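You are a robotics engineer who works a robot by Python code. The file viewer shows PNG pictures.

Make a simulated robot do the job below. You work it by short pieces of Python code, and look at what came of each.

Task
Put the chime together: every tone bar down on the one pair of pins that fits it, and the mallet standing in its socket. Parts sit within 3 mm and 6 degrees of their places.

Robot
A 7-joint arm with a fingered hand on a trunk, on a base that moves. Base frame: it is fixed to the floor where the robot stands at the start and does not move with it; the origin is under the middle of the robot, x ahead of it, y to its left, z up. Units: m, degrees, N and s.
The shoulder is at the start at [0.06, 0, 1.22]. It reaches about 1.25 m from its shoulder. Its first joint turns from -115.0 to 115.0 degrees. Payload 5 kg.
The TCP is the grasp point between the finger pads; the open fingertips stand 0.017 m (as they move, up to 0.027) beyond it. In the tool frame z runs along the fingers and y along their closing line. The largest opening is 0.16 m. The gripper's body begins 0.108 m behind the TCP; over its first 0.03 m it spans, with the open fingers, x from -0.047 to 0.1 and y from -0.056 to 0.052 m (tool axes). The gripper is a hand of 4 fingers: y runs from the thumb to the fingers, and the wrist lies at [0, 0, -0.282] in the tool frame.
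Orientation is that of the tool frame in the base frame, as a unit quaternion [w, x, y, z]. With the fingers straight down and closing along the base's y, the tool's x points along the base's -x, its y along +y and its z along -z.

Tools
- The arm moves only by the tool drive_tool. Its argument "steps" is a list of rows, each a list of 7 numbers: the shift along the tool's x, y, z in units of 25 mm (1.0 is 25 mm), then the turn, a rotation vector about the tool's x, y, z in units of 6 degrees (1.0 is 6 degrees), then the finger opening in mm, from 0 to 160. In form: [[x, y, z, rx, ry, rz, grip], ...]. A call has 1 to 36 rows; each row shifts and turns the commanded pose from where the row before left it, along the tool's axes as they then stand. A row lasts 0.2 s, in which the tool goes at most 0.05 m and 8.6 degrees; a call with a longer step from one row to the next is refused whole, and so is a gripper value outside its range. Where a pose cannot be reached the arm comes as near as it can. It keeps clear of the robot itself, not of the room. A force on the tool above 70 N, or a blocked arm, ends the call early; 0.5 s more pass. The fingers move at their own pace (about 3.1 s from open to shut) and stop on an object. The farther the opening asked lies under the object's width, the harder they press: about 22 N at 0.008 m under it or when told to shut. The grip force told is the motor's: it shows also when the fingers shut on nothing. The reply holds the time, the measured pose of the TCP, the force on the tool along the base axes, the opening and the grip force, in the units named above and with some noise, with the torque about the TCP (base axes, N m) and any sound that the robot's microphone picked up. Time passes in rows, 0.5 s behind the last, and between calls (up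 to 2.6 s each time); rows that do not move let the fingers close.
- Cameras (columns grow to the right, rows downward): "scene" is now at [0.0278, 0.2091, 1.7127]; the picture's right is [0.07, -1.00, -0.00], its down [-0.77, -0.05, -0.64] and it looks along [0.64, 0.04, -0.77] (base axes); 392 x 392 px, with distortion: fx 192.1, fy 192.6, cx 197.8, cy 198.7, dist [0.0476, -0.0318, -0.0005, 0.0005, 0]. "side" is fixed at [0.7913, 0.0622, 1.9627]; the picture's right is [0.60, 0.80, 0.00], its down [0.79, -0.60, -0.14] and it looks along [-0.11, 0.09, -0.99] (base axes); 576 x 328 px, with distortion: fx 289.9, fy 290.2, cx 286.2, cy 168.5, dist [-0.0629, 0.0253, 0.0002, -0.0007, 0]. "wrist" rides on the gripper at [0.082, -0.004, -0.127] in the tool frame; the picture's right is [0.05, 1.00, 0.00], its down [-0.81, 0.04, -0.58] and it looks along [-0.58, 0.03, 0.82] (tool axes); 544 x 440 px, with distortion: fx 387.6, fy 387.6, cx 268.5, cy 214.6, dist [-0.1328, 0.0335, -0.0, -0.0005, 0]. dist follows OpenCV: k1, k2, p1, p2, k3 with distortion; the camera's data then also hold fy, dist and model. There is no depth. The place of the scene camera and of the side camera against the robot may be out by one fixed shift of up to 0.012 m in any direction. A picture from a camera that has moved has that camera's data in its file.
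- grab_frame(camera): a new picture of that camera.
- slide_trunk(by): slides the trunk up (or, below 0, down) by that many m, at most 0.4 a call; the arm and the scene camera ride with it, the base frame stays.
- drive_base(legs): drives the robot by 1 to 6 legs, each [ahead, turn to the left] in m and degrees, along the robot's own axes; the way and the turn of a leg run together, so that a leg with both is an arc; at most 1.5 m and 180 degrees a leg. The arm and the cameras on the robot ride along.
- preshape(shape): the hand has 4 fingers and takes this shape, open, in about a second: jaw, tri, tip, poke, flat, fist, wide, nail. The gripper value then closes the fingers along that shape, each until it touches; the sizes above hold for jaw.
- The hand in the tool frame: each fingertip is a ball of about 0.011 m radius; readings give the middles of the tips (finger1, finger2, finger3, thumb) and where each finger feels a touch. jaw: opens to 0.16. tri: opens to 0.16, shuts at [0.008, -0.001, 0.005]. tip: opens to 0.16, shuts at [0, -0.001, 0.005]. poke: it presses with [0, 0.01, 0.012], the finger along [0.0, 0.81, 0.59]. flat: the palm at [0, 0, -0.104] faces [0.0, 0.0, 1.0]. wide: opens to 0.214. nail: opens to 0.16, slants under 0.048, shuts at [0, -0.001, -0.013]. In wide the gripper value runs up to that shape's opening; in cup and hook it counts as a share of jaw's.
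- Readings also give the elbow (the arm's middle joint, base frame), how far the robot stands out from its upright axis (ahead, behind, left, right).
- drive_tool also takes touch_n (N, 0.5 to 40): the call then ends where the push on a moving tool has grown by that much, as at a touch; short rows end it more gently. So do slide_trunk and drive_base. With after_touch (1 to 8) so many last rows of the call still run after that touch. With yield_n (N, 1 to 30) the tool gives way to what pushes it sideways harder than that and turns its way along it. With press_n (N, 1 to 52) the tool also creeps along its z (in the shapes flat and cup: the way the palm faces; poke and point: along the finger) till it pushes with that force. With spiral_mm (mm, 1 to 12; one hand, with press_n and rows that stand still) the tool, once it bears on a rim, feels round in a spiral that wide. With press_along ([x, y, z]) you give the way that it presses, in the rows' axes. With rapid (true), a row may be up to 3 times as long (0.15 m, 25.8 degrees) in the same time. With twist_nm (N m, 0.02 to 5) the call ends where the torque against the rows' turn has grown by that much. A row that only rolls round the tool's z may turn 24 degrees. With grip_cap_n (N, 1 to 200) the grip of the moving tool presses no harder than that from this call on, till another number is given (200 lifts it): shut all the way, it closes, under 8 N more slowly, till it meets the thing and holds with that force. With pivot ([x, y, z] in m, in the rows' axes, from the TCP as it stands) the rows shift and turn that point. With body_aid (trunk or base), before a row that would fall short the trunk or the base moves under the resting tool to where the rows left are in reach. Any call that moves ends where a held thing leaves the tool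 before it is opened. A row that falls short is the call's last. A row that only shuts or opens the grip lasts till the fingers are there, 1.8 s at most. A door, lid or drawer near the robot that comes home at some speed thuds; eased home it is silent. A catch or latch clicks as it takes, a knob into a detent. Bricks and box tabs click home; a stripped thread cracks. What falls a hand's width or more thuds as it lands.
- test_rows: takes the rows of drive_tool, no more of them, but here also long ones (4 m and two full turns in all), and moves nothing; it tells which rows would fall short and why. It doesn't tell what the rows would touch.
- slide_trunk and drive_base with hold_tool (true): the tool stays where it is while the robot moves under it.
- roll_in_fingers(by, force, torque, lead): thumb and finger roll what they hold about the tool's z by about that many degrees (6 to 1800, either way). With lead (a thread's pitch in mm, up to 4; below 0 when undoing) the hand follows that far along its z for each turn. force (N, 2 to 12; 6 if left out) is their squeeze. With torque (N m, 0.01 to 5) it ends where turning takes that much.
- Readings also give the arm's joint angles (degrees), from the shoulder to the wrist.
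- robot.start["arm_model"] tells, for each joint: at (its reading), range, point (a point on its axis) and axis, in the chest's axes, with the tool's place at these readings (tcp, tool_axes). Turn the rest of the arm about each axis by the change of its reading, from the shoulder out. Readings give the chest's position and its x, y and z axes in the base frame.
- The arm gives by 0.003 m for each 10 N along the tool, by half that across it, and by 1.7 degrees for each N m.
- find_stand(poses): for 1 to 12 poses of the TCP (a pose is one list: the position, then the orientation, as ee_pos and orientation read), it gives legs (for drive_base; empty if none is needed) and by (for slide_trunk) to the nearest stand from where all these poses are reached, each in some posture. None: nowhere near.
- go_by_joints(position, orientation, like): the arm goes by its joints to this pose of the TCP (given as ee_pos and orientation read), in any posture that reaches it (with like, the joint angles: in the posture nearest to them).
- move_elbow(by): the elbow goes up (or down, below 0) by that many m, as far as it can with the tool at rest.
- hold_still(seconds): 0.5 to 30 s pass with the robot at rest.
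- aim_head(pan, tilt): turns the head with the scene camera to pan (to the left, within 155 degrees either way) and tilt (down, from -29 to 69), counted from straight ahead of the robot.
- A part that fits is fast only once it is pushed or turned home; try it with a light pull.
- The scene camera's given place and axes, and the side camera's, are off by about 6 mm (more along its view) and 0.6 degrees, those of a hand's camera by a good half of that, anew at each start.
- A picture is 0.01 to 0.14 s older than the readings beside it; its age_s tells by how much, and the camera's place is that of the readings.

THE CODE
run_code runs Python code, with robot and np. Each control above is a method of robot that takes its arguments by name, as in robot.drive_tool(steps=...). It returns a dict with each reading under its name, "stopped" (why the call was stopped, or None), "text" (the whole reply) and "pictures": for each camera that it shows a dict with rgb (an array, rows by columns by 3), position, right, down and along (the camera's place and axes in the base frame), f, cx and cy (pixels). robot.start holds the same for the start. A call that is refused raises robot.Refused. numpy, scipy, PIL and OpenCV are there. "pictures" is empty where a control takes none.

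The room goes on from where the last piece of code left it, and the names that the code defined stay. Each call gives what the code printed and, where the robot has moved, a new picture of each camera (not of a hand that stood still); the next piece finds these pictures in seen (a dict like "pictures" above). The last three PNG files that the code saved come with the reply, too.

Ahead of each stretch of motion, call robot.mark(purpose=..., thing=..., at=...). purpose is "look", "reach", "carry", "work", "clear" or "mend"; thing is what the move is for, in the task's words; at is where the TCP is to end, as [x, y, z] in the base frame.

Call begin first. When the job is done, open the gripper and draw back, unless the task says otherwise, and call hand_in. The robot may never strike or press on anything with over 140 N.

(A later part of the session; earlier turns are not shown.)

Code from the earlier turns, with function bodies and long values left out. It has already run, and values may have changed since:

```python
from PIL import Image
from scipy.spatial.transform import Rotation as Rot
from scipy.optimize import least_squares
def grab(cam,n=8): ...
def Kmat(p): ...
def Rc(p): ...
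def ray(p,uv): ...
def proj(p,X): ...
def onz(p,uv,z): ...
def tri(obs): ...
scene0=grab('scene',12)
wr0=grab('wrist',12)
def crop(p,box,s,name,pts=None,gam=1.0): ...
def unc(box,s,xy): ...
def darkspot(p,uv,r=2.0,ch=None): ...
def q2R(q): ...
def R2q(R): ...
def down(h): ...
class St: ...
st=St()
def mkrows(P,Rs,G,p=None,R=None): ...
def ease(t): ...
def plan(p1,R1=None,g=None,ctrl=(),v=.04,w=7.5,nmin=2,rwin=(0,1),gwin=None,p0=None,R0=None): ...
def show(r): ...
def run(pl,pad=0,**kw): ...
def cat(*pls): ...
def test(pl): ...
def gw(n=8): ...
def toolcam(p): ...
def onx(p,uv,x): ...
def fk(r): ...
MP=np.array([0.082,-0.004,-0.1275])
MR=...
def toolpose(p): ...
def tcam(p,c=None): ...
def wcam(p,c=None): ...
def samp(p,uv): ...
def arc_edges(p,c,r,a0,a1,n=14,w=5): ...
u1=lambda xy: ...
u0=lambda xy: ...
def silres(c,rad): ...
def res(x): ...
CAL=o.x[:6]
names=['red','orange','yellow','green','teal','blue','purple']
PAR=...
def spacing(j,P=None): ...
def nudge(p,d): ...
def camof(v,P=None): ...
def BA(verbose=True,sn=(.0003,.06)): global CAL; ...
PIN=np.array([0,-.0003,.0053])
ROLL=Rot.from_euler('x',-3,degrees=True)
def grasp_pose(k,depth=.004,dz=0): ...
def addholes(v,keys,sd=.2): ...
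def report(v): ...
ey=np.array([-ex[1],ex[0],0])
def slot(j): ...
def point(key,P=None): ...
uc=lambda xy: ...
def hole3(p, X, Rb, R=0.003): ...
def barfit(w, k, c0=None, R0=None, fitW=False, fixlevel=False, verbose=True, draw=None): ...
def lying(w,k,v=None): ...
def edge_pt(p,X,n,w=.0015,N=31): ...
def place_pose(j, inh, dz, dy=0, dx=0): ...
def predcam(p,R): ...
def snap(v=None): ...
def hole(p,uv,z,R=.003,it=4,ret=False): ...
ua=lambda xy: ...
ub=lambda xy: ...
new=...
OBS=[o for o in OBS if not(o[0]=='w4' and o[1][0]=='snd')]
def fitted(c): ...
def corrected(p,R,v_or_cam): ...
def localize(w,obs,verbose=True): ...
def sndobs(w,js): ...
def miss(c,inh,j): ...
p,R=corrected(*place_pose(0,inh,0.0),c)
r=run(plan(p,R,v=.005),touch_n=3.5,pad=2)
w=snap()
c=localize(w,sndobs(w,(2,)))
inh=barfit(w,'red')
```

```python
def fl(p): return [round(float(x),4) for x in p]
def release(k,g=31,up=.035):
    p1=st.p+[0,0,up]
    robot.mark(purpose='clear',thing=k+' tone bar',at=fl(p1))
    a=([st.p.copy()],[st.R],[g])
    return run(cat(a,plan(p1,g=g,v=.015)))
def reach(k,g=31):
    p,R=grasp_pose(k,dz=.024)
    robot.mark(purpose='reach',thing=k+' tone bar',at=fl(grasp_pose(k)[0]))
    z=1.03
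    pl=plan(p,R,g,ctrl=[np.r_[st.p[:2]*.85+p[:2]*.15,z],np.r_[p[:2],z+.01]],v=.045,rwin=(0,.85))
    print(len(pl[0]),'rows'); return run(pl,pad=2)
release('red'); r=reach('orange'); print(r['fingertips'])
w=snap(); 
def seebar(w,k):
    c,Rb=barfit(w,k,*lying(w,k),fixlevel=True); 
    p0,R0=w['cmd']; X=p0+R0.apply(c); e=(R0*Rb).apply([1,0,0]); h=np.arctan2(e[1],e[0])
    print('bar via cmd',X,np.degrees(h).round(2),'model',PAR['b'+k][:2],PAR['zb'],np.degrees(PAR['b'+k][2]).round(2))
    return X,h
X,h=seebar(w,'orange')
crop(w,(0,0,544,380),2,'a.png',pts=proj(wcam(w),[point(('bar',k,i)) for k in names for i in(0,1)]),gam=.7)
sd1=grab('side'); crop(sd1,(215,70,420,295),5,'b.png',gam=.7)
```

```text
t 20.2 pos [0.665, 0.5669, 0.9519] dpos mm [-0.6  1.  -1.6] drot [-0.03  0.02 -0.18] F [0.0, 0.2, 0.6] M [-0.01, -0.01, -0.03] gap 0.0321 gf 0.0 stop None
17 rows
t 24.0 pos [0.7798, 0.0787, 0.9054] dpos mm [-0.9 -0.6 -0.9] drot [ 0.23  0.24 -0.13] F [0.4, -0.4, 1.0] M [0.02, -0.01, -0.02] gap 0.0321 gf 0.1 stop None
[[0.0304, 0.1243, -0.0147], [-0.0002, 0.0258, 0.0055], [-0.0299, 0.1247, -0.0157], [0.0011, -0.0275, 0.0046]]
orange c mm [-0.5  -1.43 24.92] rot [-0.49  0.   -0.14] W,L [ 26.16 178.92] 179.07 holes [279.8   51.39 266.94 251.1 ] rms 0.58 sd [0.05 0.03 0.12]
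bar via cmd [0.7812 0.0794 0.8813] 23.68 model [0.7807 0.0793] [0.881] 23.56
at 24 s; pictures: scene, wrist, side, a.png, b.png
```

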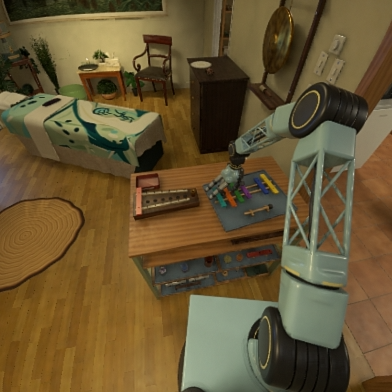

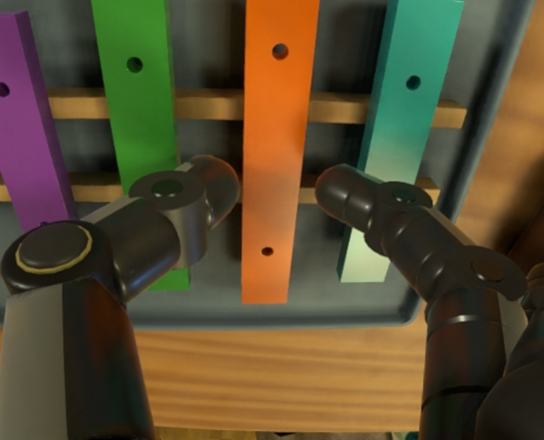

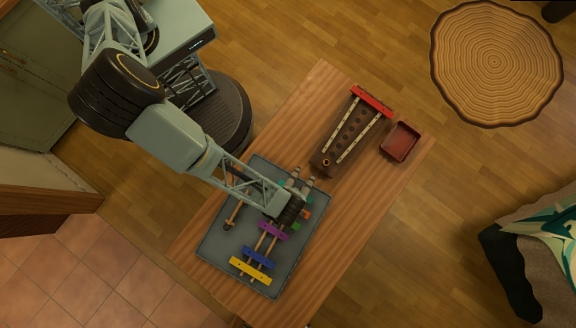

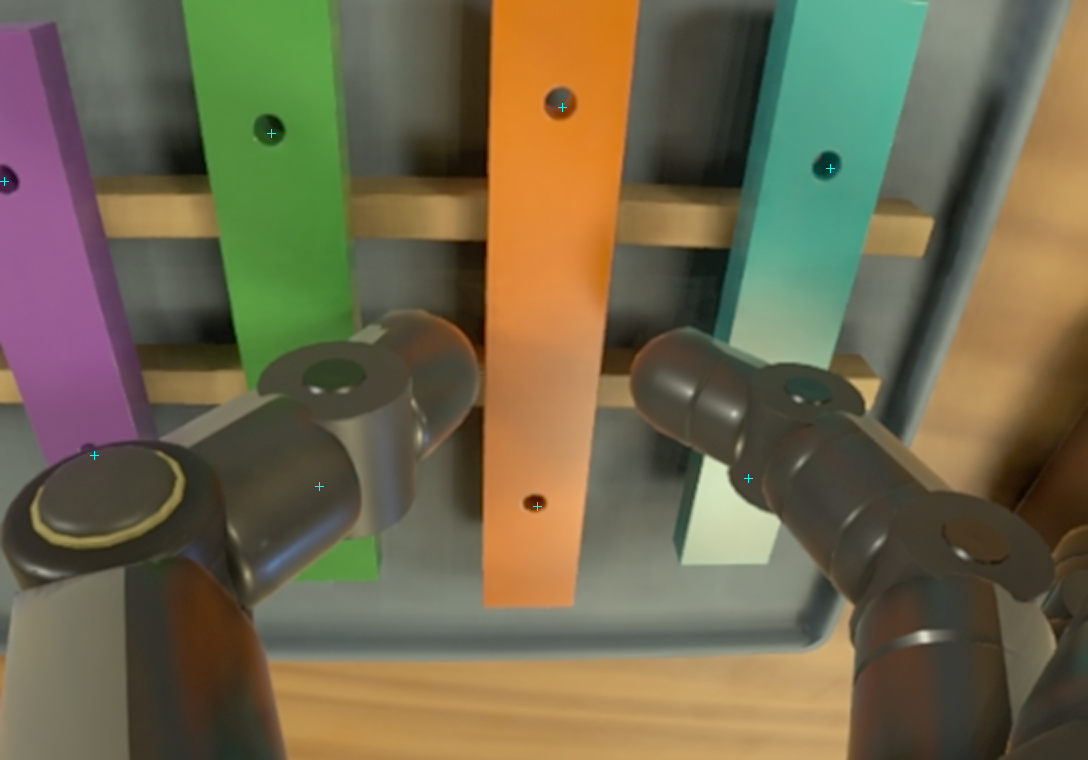

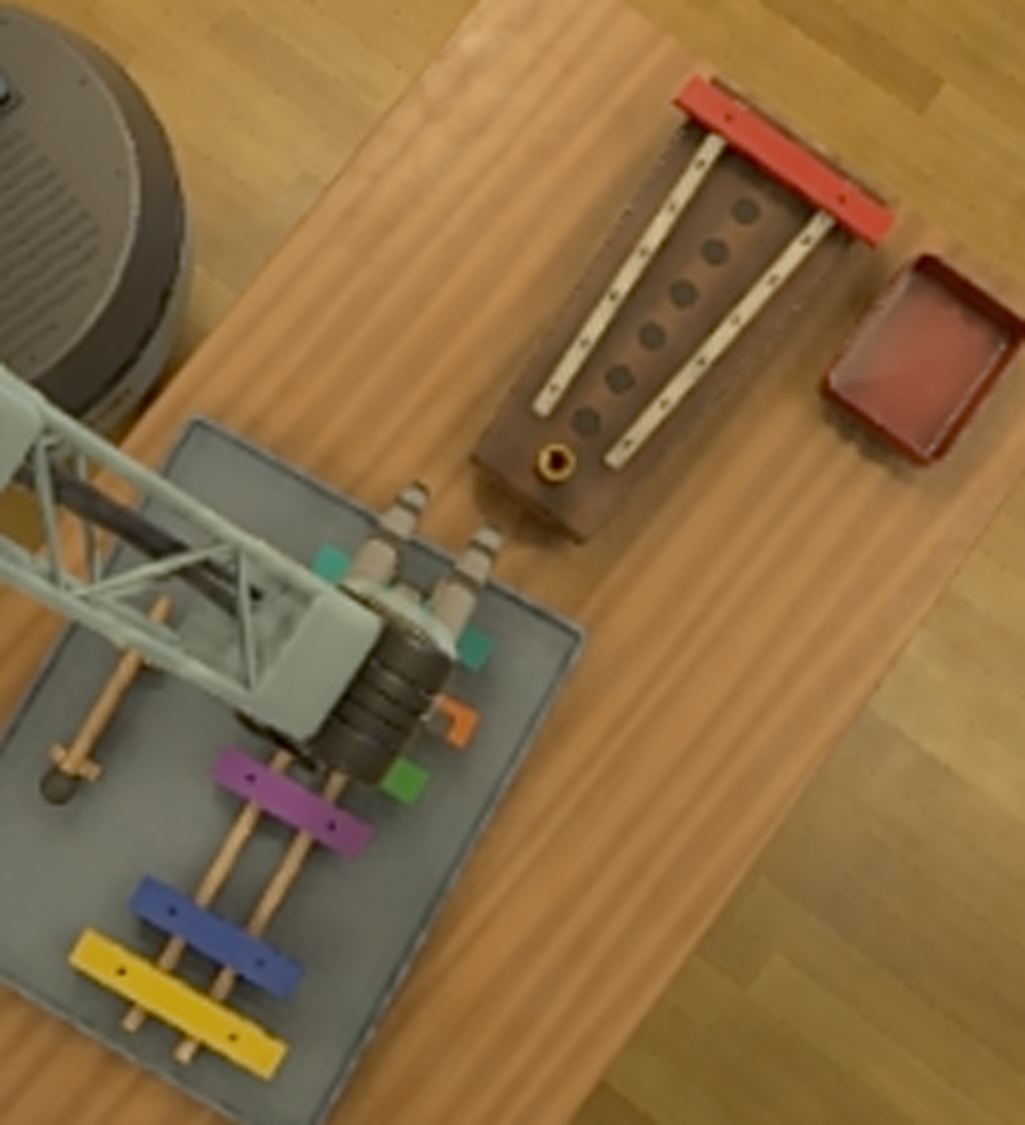

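```python
def pinch(X,h,g0=30.5,g=18.5,depth=.004,Rg=None):
    R=Rot.from_euler('z',h)*down(0)*(ROLL if Rg is None else Rg); p=X-[0,0,depth]-R.apply(PIN)
    pl=cat(plan(p,R,st.g,v=.008),([p]*2,[R]*2,[st.g,g]))
    r=run(pl,pad=1); print(r['fingertips'],r.get('touch')); return r
r=pinch(X,h)
w=snap(); inh=barfit(w,'orange')
```

```text
t 26.4 pos [0.7806, 0.0794, 0.8811] dpos mm [-0.6 -0.  -1.5] drot [0.37 0.15 0.11] F [-0.4, -0.1, 0.0] M [-0.01, 0.02, 0.03] gap 0.022 gf 10.9 stop None
[[0.0303, 0.1082, -0.0018], [-0.0004, 0.0211, 0.0064], [-0.0299, 0.108, -0.0023], [-0.001, -0.023, 0.0038]] [None, [-0.0003, 0.0135, 0.0046], None, [0.0, -0.0139, 0.0041]]
orange c mm [-0.04  0.45  1.17] rot [-0.97 -0.04 -0.28] W,L [ 26.15 179.  ] 179.07 holes [288.5   66.56 270.29 283.83] rms 0.68 sd [0.14 0.04 0.34]
at 26 s; pictures: scene, wrist, side
```

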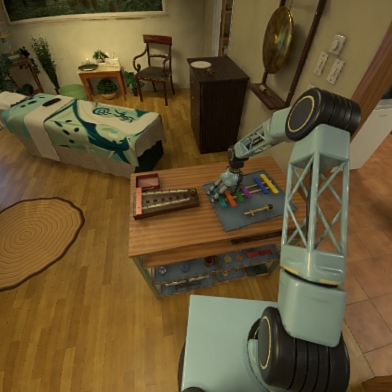

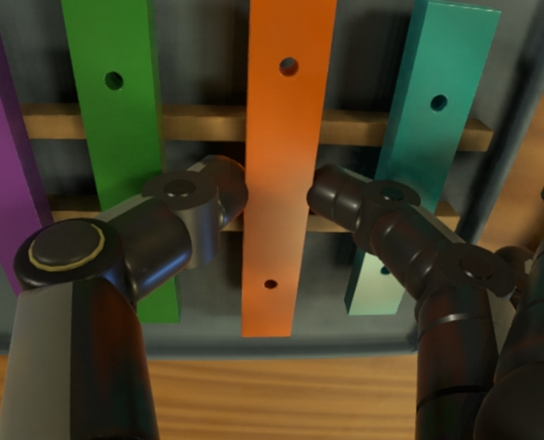

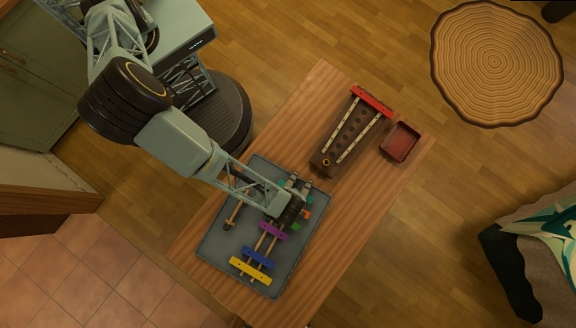

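```python
def carry(k,inh,dz=.027,dy=-.025):
    j=names.index(k); p,R=place_pose(j,inh,dz,dy)
    robot.mark(purpose='carry',thing=k+' tone bar',at=fl(place_pose(j,inh,.011)[0]))
    p0=st.p.copy(); up=([p0+[0,0,.006],p0+[0,0,.02]],[st.R]*2,[st.g]*2)
    pl=cat(up,plan(p,R,ctrl=[p0+[0,0,.15],p+[0,0,.08]-ey*.05],p0=up[0][-1],v=.042,rwin=(.15,.9)))
    print(len(pl[0]),'rows'); return run(pl,pad=2)
def pinobs(w,keys,c=None,draw=None):
    # locate pins by their side edges and feet is fiddly: use a template of the brass colour instead
    pass
r=carry('orange',inh); print(r['fingertips'])
w=snap(); inh=barfit(w,'orange')
c=localize(w,sndobs(w,(3,4)))
def showpins(w,c,j):
    pts=proj(c,[point((a,jj,i)) for a in('pin','foot') for jj in range(7) for i in(0,1)])
    ims=[]
    for i in(0,1):
        u=proj(c,(point(('pin',j,i))+point(('foot',j,i)))/2)[0].round().astype(int)
        box=(u[0]-22,u[1]-22,u[0]+22,u[1]+22); crop(w,box,12,'t.png',pts=pts,gam=.7); ims.append(np.array(Image.open('t.png'))); print('box',box)
    import os; os.remove('t.png')
    Image.fromarray(np.hstack(ims)).save('b.png')
    crop(w,(0,0,544,350),2,'a.png',pts=pts,gam=.7)
showpins(w,c,1)
```

```text
18 rows
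t 30.6 pos [0.6851, 0.4998, 0.946] dpos mm [ 0.9 -1.4  0.5] drot [ 0.25 -0.06 -0.27] F [-0.8, -0.6, -0.9] M [-0.02, 0.0, 0.04] gap 0.0221 gf 9.5 stop None
[[0.0303, 0.0948, 0.0045], [-0.0004, 0.0211, 0.0064], [-0.0305, 0.0949, 0.0038], [-0.001, -0.023, 0.0038]]
orange c mm [-0.18  0.46  1.19] rot [-1.19 -0.05 -0.26] W,L [ 26.1  179.05] 179.07 holes [288.6   66.96 270.35 284.02] rms 0.85 sd [0.14 0.04 0.35]
nudge [-0.62 -0.78 -0.1 ] [-0.03  0.02  0.01] res [[0.0, -0.16], [-0.02, 0.12]]
box (np.int64(322), np.int64(28), np.int64(366), np.int64(72))
box (np.int64(292), np.int64(222), np.int64(336), np.int64(266))
at 31 s; pictures: scene, wrist, side, b.png, a.png
```

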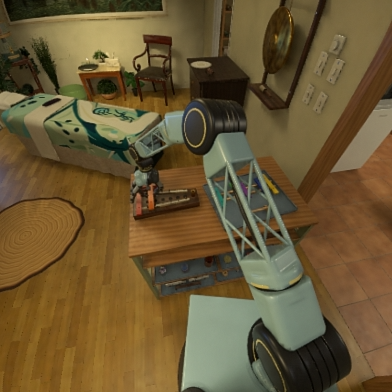

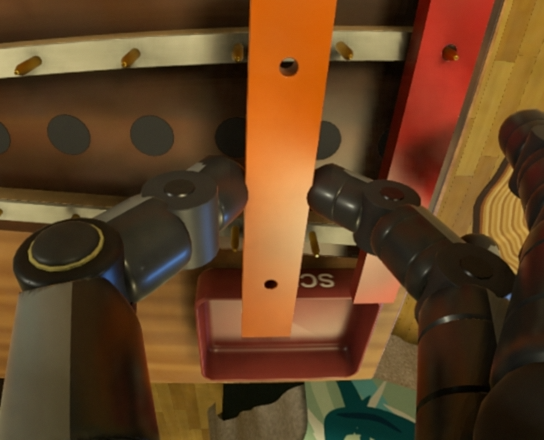

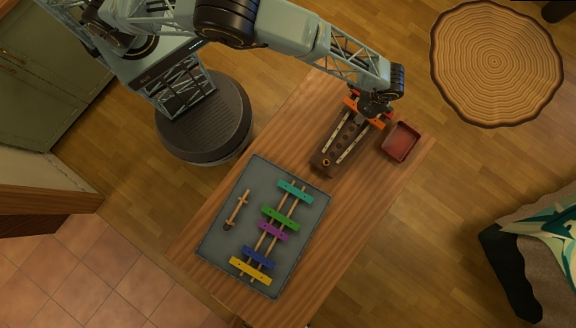

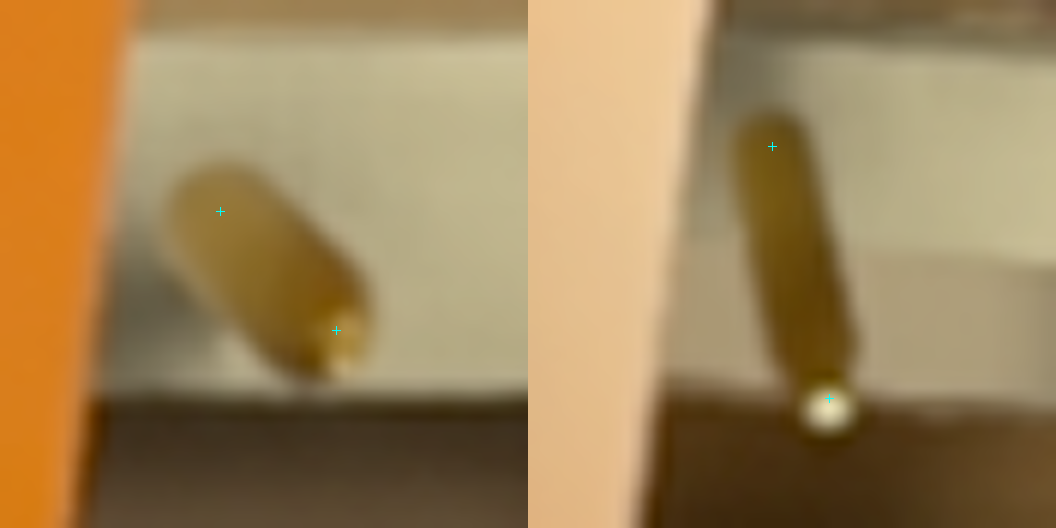

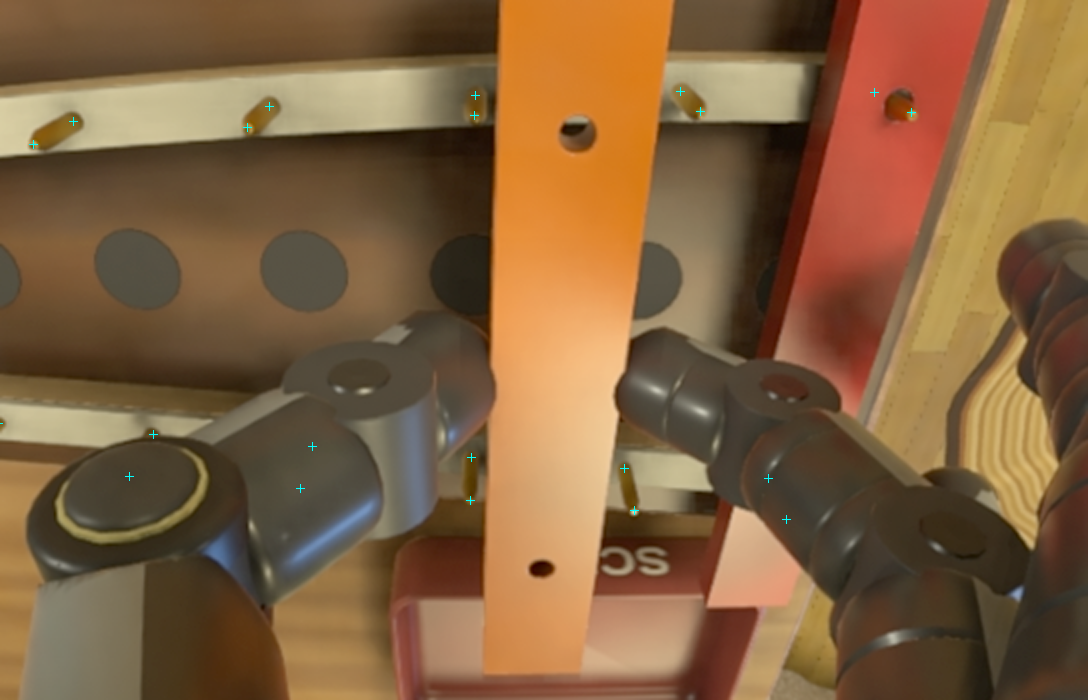

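```python
def over(k,c,inh,dz=.020):
    j=names.index(k); p,R=corrected(*place_pose(j,inh,dz),c)
    return run(plan(p,R,ctrl=[p+[0,0,.007]],v=.012),pad=2)
def lower(k,c,inh,dz=.0115):
    j=names.index(k); p,R=corrected(*place_pose(j,inh,dz),c)
    r=run(plan(p,R,v=.004),touch_n=3.5,pad=3); print('mean F',r.get('mean force'),r['fingertips'],r.get('touch')); return r
def missv(c,inh,j):
    t,R=fitted(c); Rw=Rot.from_euler('z',PAR['ch'][2])
    m=np.array([Rw.inv().apply(t+R.apply(inh[0]+inh[1].apply([(i-.5)*spacing(j),0,-.010]))-point(('pin',j,i)))*1e3 for i in(0,1)]); print('hole bottom - pin tip mm',m.round(2).tolist()); return m
over('orange',c,inh)
w=snap(); inh=barfit(w,'orange'); c=localize(w,sndobs(w,(2,3,4))); m=missv(c,inh,1)
if abs(m[:,:2]).max()<1.2:
    lower('orange',c,inh)
    w=snap(); inh=barfit(w,'orange'); c=localize(w,sndobs(w,(2,3,4))); m=missv(c,inh,1)
crop(w,(150,0,494,330),3,'a.png',gam=.7)
```

```text
t 31.8 pos [0.6764, 0.5255, 0.94] dpos mm [-0.4  0.4  1.5] drot [ 0.05  0.19 -0.22] F [-0.8, -0.3, -1.3] M [0.01, -0.02, 0.02] gap 0.0221 gf 9.6 stop None
orange c mm [0.03 0.47 0.85] rot [-0.85  0.09 -0.24] W,L [ 26.04 178.89] 179.07 holes [288.57  66.69 270.31 284.05] rms 0.66 sd [0.14 0.04 0.34]
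nudge [-0.01 -0.52 -0.18] [-0.02  0.    0.02] res [[-0.05, -0.16], [0.03, 0.15]]
hole bottom - pin tip mm [[-0.81, -0.19, 4.5], [-0.81, -0.36, 3.68]]
t 33.3 pos [0.6771, 0.5244, 0.9301] dpos mm [-0.3 -1.1  1.4] drot [0.12 0.22 0.13] F [0.0, -0.1, -1.0] M [0.01, 0.01, -0.03] gap 0.0221 gf 9.7 stop None
mean F [-0.44, 0.56, -1.01] [[0.0303, 0.0948, 0.0045], [-0.0004, 0.0211, 0.0064], [-0.0305, 0.0949, 0.0038], [-0.001, -0.023, 0.0038]] [None, [0.0002, 0.0133, 0.0051], None, [-0.0005, -0.0132, 0.0038]]
orange c mm [-0.14  0.51  1.07] rot [-0.97  0.98 -0.71] W,L [ 26.1  179.13] 179.07 holes [290.16  67.75 269.39 282.76] rms 0.68 sd [0.15 0.04 0.35]
nudge [-0.34 -0.11  0.69] [-0.02 -0.    0.02] res [[0.12, -0.14], [-0.13, 0.14]]
hole bottom - pin tip mm [[-0.16, -0.87, -5.98], [-0.17, -0.99, -7.54]]
at 33 s; pictures: scene, wrist, side, a.png
```

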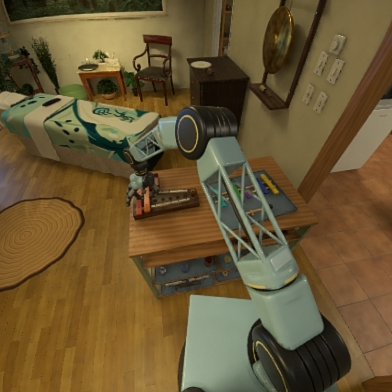

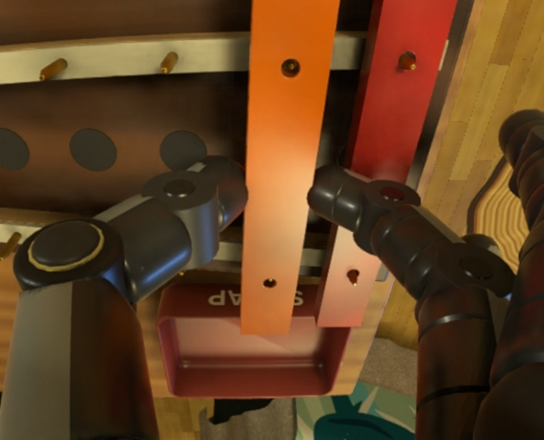

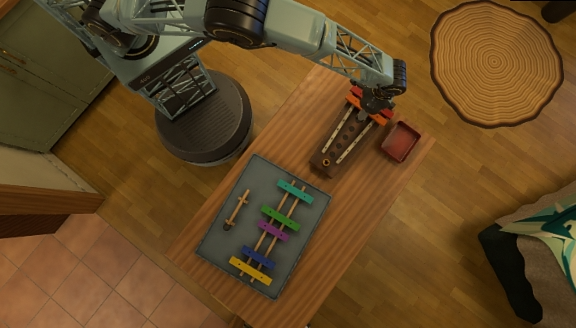

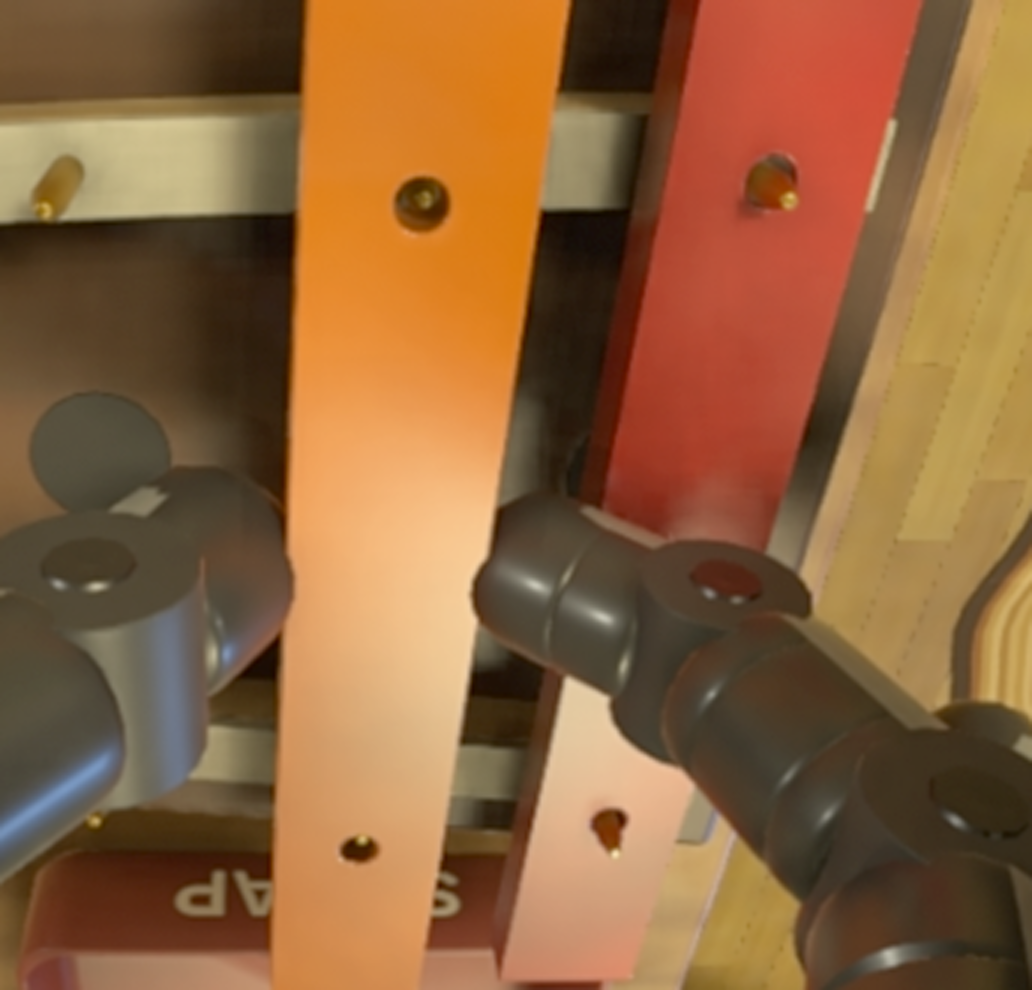

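```python
def release(k,g=29.5,up=.035):
    p1=st.p+[0,0,up]
    robot.mark(purpose='clear',thing=k+' tone bar',at=fl(p1))
    a=([st.p.copy()]*2,[st.R]*2,[g]*2)
    return run(cat(a,plan(p1,g=g,v=.015)))
r=release('orange'); print(r['text'][-300:])
def seated(w,ks,c):
    t,R=fitted(c)
    for k in ks:
        j=names.index(k); Rw=Rot.from_euler('z',PAR['ch'][2]); X=np.r_[slot(j)[:2],PAR['ch'][5]+.010]
        cc,Rb=barfit(w,k,R.inv().apply(X-t),R.inv()*Rw,verbose=False)
        print(k,'off seat mm',(Rw.inv().apply(t+R.apply(cc)-X)*1e3).round(2),'rot',np.degrees((Rw.inv()*R*Rb).as_rotvec()).round(2))
w=snap(); c=localize(w,sndobs(w,(2,3,4))); seated(w,['orange'],c)
crop(w,(150,0,494,330),3,'a.png',gam=.7)
```

```text
t 35.9 pos [0.6765, 0.5249, 0.9633] dpos mm [-0.9 -0.6 -0.4] drot [0.24 0.23 0.13] F [-0.2, 1.1, -0.2] M [0.0, 0.02, 0.03] gap 0.0299 gf 0.1 stop None
 z of: [270.0, -140.0]
trunk travel left (down, up): [-0.575, 0.415]
robot x, y, heading: [0.0007, -0.0013, -0.0]
stands out: [0.748, 0.31, 0.668, 0.35]
chest position: [-0.0009, 0.0001, 1.2204]
chest axes: [[1.0, 0.0, -0.0002], [0.0, 1.0, -0.0003], [0.0002, 0.0003, 1.0]]
head pan, tilt: [3.9, 50.4]
nudge [ 0.4  -0.38  0.15] [-0.03 -0.02  0.04] res [[0.02, -0.13], [-0.07, 0.0], [0.04, 0.15]]
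orange off seat mm [0.27 0.72 0.24] rot [-0.17  0.26 -0.14]
at 36 s; pictures: scene, wrist, side, a.png
```

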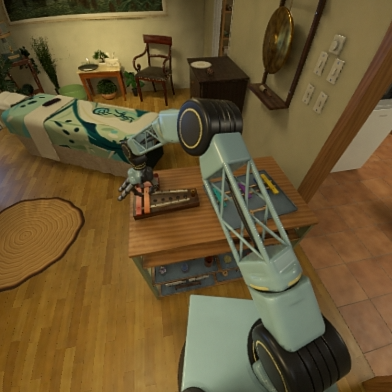

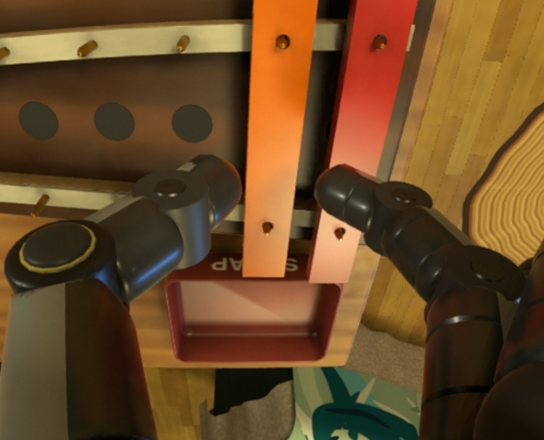

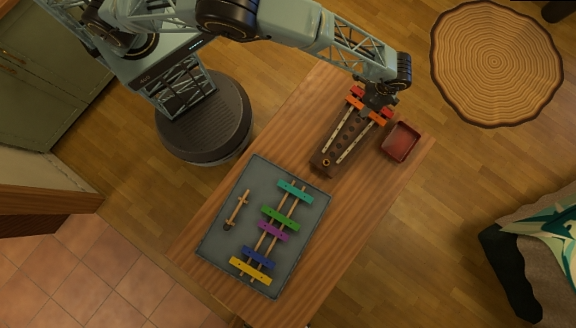

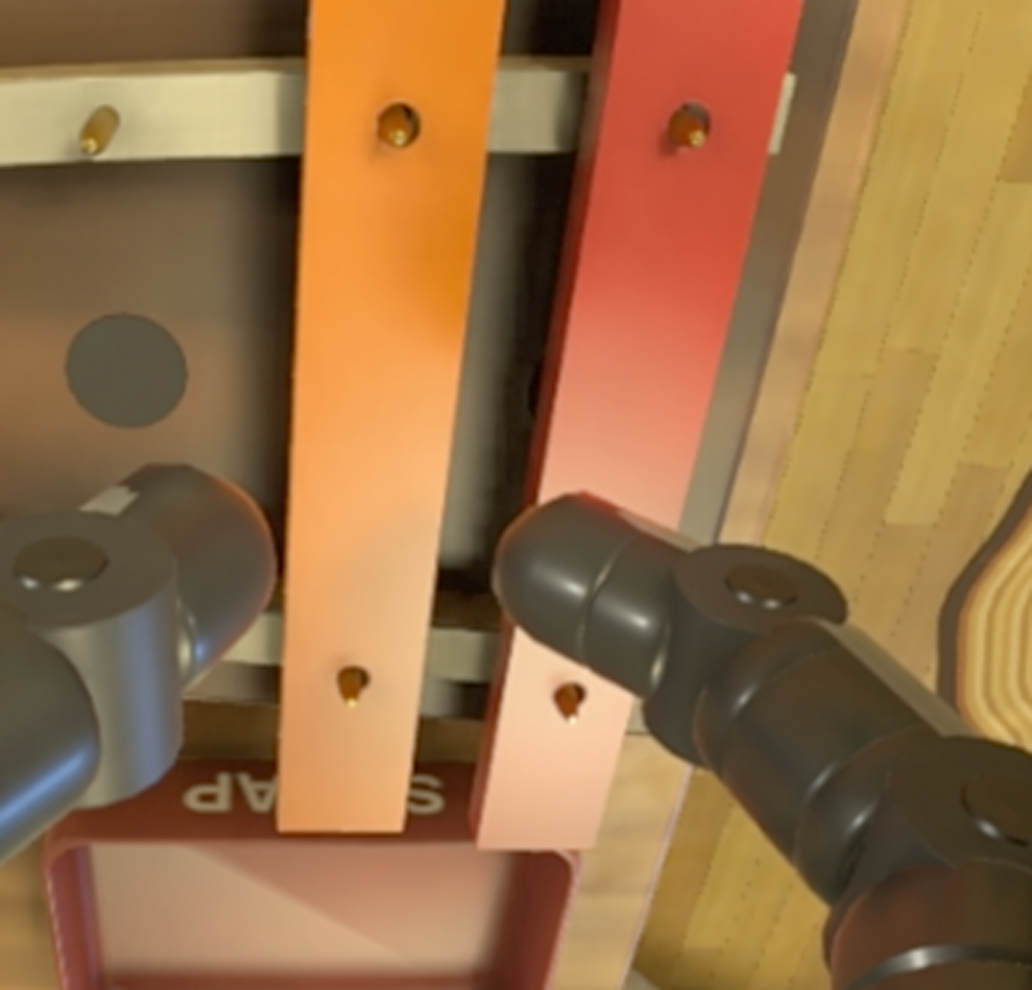

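```python
print('wall foot',onz(wcam(wr0),[(195,185),(240,290),(272,370)],0.0)); print('table right edge',onz(wcam(wr0),[(181,103),(275,370)],0.845))
print('scene wall foot',onz(scene0,[(236,148),(298,195)],0.0))
def reach(k,g=None,Rg=None):
    g=st.g if g is None else g
    p,R=grasp_pose(k,dz=.024)
    if Rg is not None:
        b=PAR['b'+k]; R=down(np.degrees(b[2]))*Rg; p=np.array([b[0],b[1],PAR['zb'][0]+.020])-R.apply(PIN)
    robot.mark(purpose='reach',thing=k+' tone bar',at=fl(p-[0,0,.024]))
    z=1.03
    pl=plan(p,R,g,ctrl=[np.r_[st.p[:2]*.85+p[:2]*.15,z],np.r_[p[:2],z+.01]],v=.045,rwin=(0,.85))
    print(len(pl[0]),'rows'); return pl
pl=reach('yellow'); test(pl)
```

```text
wall foot [[ 1.2851 -0.5502  0.    ]
 [ 1.8665 -0.3672  0.    ]
 [ 2.5497 -0.1716  0.    ]]
table right edge [[ 0.6477 -0.4024  0.845 ]
 [ 1.2055 -0.2524  0.845 ]]
scene wall foot [[ 2.4391 -0.1887  0.    ]
 [ 1.5742 -0.8525  0.    ]]
23 rows
every row is in reach
fingertips at the last pose, as now bent (base frame): [[0.814, -0.075, 0.925], [0.879, -0.15, 0.901], [0.869, -0.05, 0.925], [0.9, -0.199, 0.9]]
at 36 s; pictures: scene, wrist, side
```

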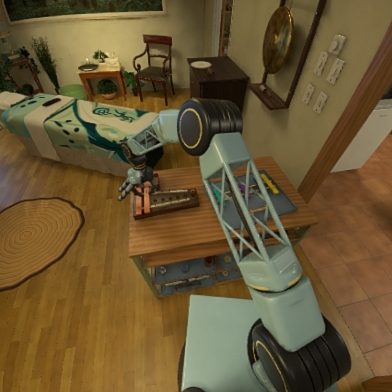

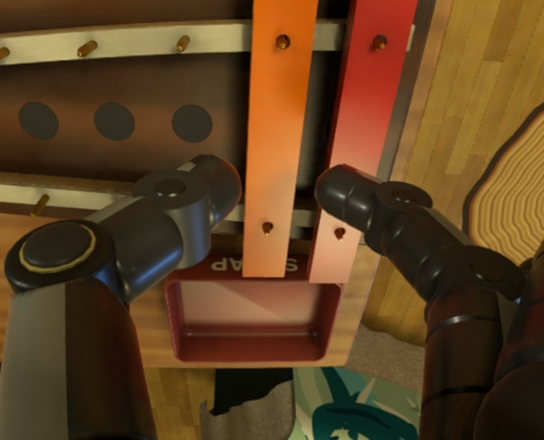

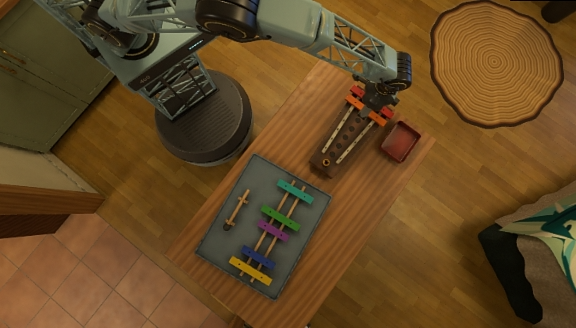

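```python
run(pl,pad=2)
w=snap(); X,h=seebar(w,'yellow')
if np.linalg.norm(X[:2]-PAR['byellow'][:2])<.003 and abs(X[2]-.881)<.002:
    r=pinch(X,h,g=17)
    w=snap(); inh=barfit(w,'yellow')
```

```text
t 41.1 pos [0.8903, -0.1758, 0.9056] dpos mm [-0.1 -2.4 -0.7] drot [0.02 0.09 0.  ] F [-0.4, 0.8, 0.5] M [0.02, 0.01, 0.05] gap 0.0299 gf 0.1 stop None
yellow c mm [-0.68  0.14 25.26] rot [-0.45  0.    0.07] W,L [ 26.18 167.75] 168.03 holes [283.18  59.93 270.32 246.69] rms 0.48 sd [0.06 0.03 0.13]
bar via cmd [ 0.8904 -0.1718  0.8811] 23.53 model [ 0.8904 -0.1734] [0.881] 23.43
t 44.3 pos [0.8897, -0.1725, 0.8818] dpos mm [-0.7 -0.8 -0.6] drot [ 0.02  0.09 -0.1 ] F [0.1, -0.1, 0.3] M [0.02, 0.01, -0.01] gap 0.0238 gf 14.0 stop None
[[0.0301, 0.0967, 0.0049], [0.0003, 0.021, 0.0052], [-0.0301, 0.0968, 0.0042], [0.0002, -0.0228, 0.0029]] [None, [-0.0001, 0.0126, 0.0056], None, [0.0, -0.0127, 0.0038]]
yellow c mm [-0.11  0.04 -0.18] rot [-0.09  0.09  0.13] W,L [ 25.98 167.95] 168.03 holes [285.45  77.17 270.28 281.2 ] rms 0.3 sd [0.15 0.03 0.33]
at 44 s; pictures: scene, wrist, side
```

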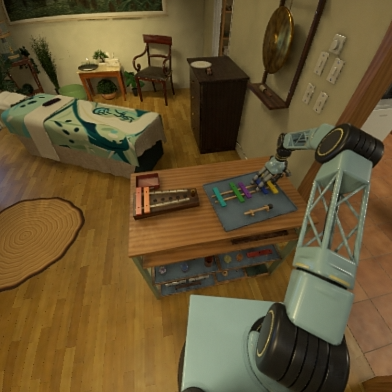

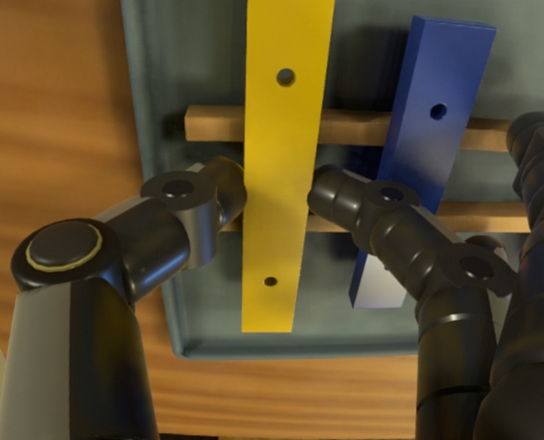

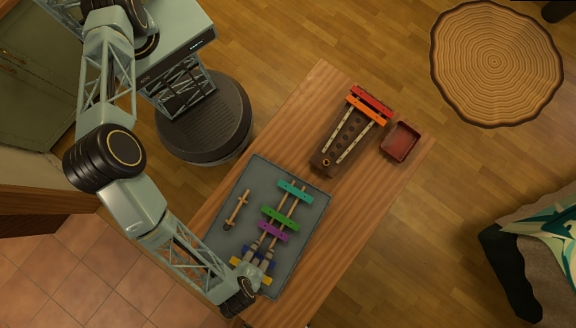

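```python
r=carry('yellow',inh); print(r['fingertips'])
w=snap(); inh=barfit(w,'yellow')
c=localize(w,sndobs(w,(4,5))); showpins(w,c,2)
```

```text
25 rows
t 50.1 pos [0.6943, 0.4611, 0.9454] dpos mm [-0.9 -0.2  1.2] drot [0.22 0.05 0.25] F [0.1, 0.2, -0.2] M [0.0, 0.0, 0.0] gap 0.0238 gf 13.4 stop None
[[0.0295, 0.0946, 0.0035], [0.0003, 0.021, 0.0052], [-0.0302, 0.0958, 0.0037], [0.0002, -0.0228, 0.0029]]
yellow c mm [-0.46  0.04  0.07] rot [-0.72  0.06  0.08] W,L [ 26.03 167.93] 168.03 holes [285.58  78.02 270.17 281.38] rms 0.44 sd [0.15 0.03 0.34]
nudge [-0.45 -0.48  0.28] [-0.03  0.01 -0.  ] res [[0.06, -0.08], [-0.08, 0.07]]
box (np.int64(320), np.int64(40), np.int64(364), np.int64(84))
box (np.int64(292), np.int64(221), np.int64(336), np.int64(265))
at 50 s; pictures: scene, wrist, side, b.png, a.png
```

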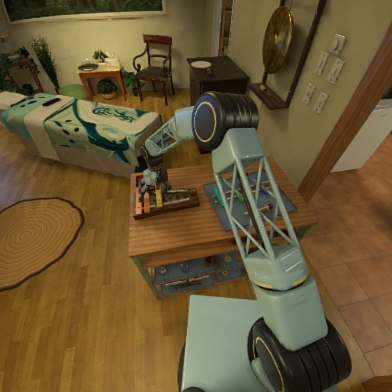

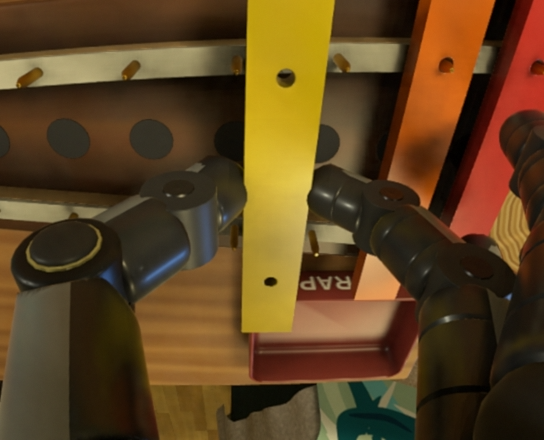

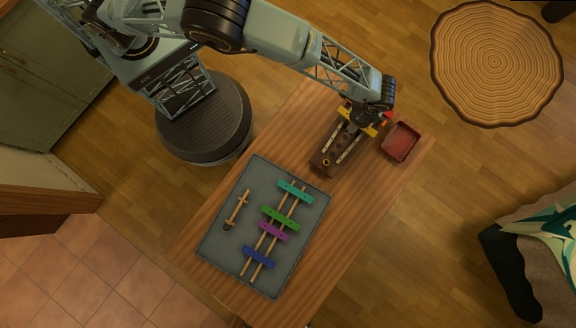

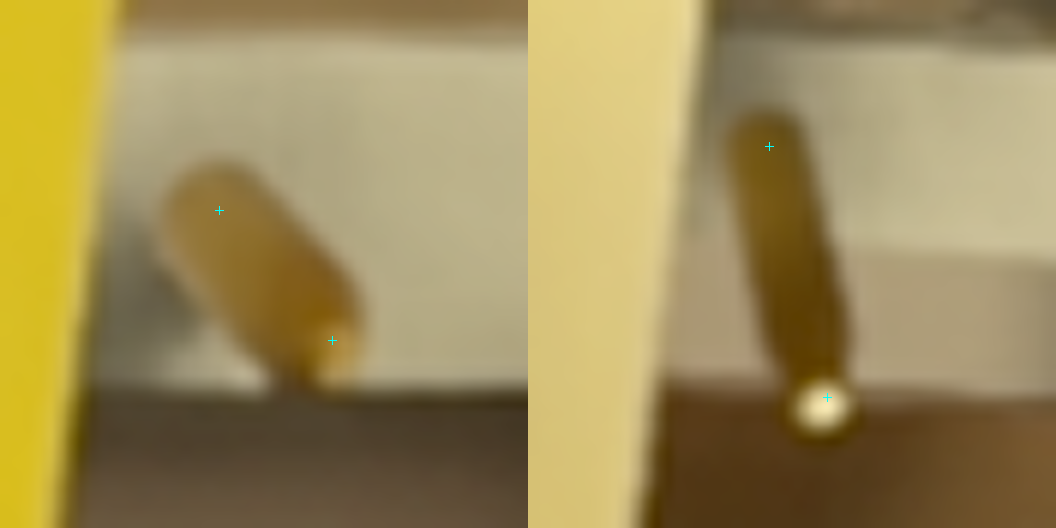

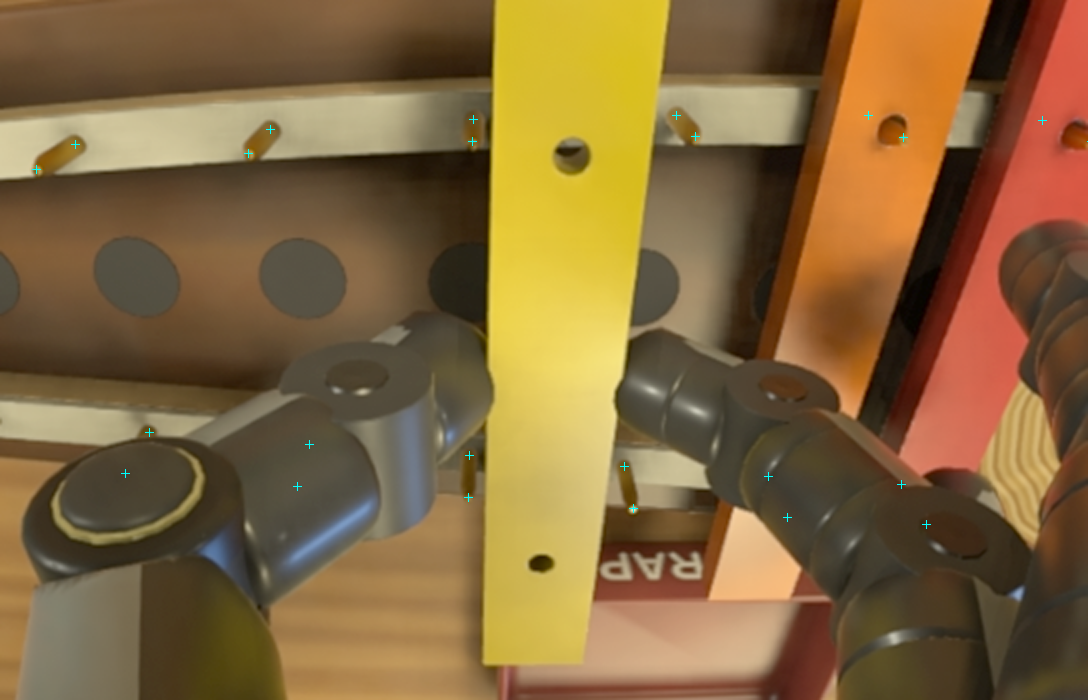

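```python
def thread(k,c,inh,js):
    j=names.index(k); over(k,c,inh)
    w=snap(); inh=barfit(w,k); c=localize(w,sndobs(w,js)); m=missv(c,inh,j)
    if abs(m[:,:2]).max()<1.5:
        lower(k,c,inh,dz=.011+(.0011-inh[0][2]))
        w=snap(); inh=barfit(w,k); c=localize(w,sndobs(w,js)); m=missv(c,inh,j)
    crop(w,(200,30,444,330),3.4,'a.png',gam=.7)
    return w,c,inh
w,c,inh=thread('yellow',c,inh,(3,4,5))
```

```text
t 51.1 pos [0.6886, 0.4857, 0.9378] dpos mm [-0.4 -0.   1.1] drot [ 0.23 -0.12  0.11] F [-0.1, 0.6, -1.7] M [0.0, -0.02, -0.01] gap 0.0238 gf 13.7 stop None
yellow c mm [-0.37  0.03 -0.13] rot [-0.49  0.2   0.1 ] W,L [ 26.   167.85] 168.03 holes [285.5   78.   270.16 281.38] rms 0.43 sd [0.15 0.03 0.34]
nudge [ 0.22 -0.41  0.02] [-0.02 -0.01  0.02] res [[-0.03, -0.17], [0.02, 0.17]]
hole bottom - pin tip mm [[0.85, -0.53, 3.65], [0.85, -0.85, 3.91]]
t 52.5 pos [0.6874, 0.4864, 0.9287] dpos mm [-0.6  0.3  0.8] drot [ 0.31 -0.15 -0.09] F [-0.6, -0.7, -1.6] M [0.02, 0.0, 0.01] gap 0.0238 gf 13.5 stop None
mean F [-0.02, -0.07, -1.06] [[0.0295, 0.0946, 0.0035], [0.0003, 0.021, 0.0052], [-0.0302, 0.0958, 0.0037], [0.0002, -0.0228, 0.0029]] [None, [-0.0003, 0.0128, 0.0048], None, [-0.0002, -0.013, 0.0045]]
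yellow c mm [-0.38  0.02 -0.05] rot [-0.21  0.14  0.1 ] W,L [ 26.01 167.75] 168.03 holes [285.42  77.93 270.15 281.37] rms 0.41 sd [0.15 0.03 0.35]
nudge [ 0.73 -0.84 -0.42] [-0.03 -0.02  0.03] res [[-0.15, -0.27], [0.12, 0.28]]
hole bottom - pin tip mm [[-0.9, -0.05, -5.71], [-0.9, -0.24, -5.36]]
at 53 s; pictures: scene, wrist, side, a.png
```

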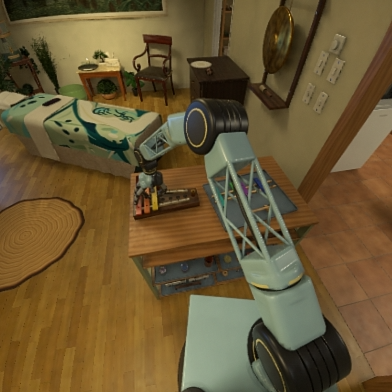

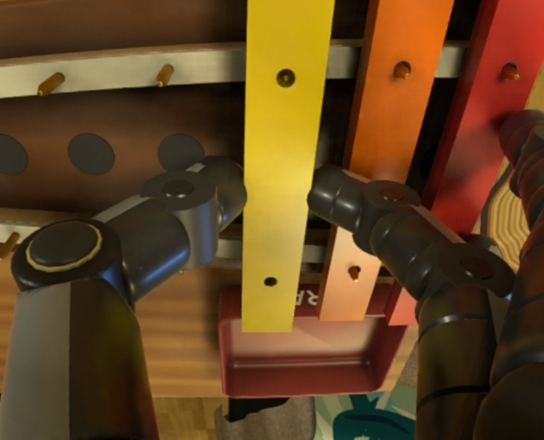

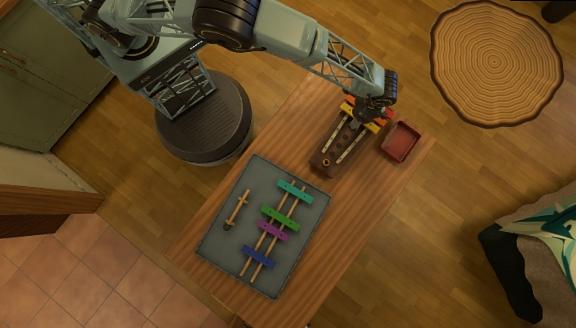

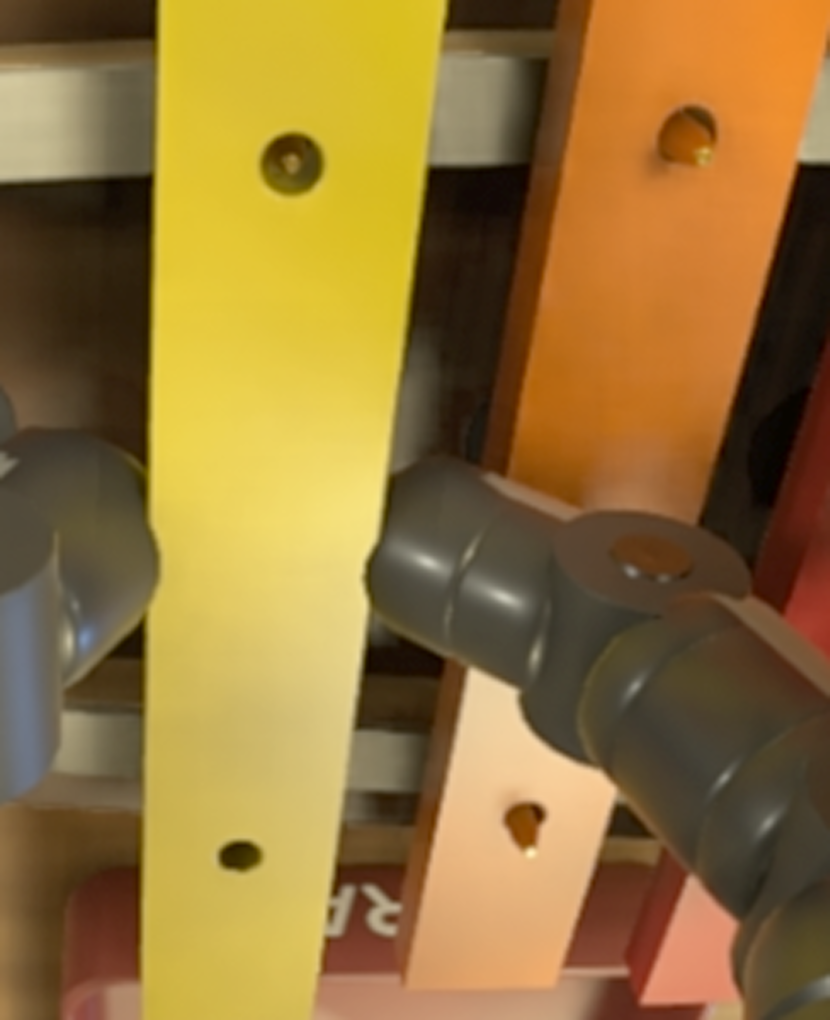

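```python
r=release('yellow')
w=snap(); c=localize(w,sndobs(w,(3,4,5))); seated(w,['yellow'],c)
crop(w,(150,0,494,330),3,'a.png',gam=.7)
```

```text
t 54.8 pos [0.6881, 0.4863, 0.9626] dpos mm [ 0.1  0.2 -0.3] drot [-0.19  0.13  0.04] F [-0.4, -1.2, -0.4] M [0.02, -0.02, -0.01] gap 0.03 gf 0.1 stop None
nudge [-0.02 -1.75  1.3 ] [-0.09 -0.02  0.03] res [[0.05, -0.14], [-0.0, -0.05], [-0.1, 0.23]]
yellow off seat mm [-0.02 -0.19 -0.03] rot [0.01 0.27 0.61]
at 55 s; pictures: scene, wrist, side, a.png
```

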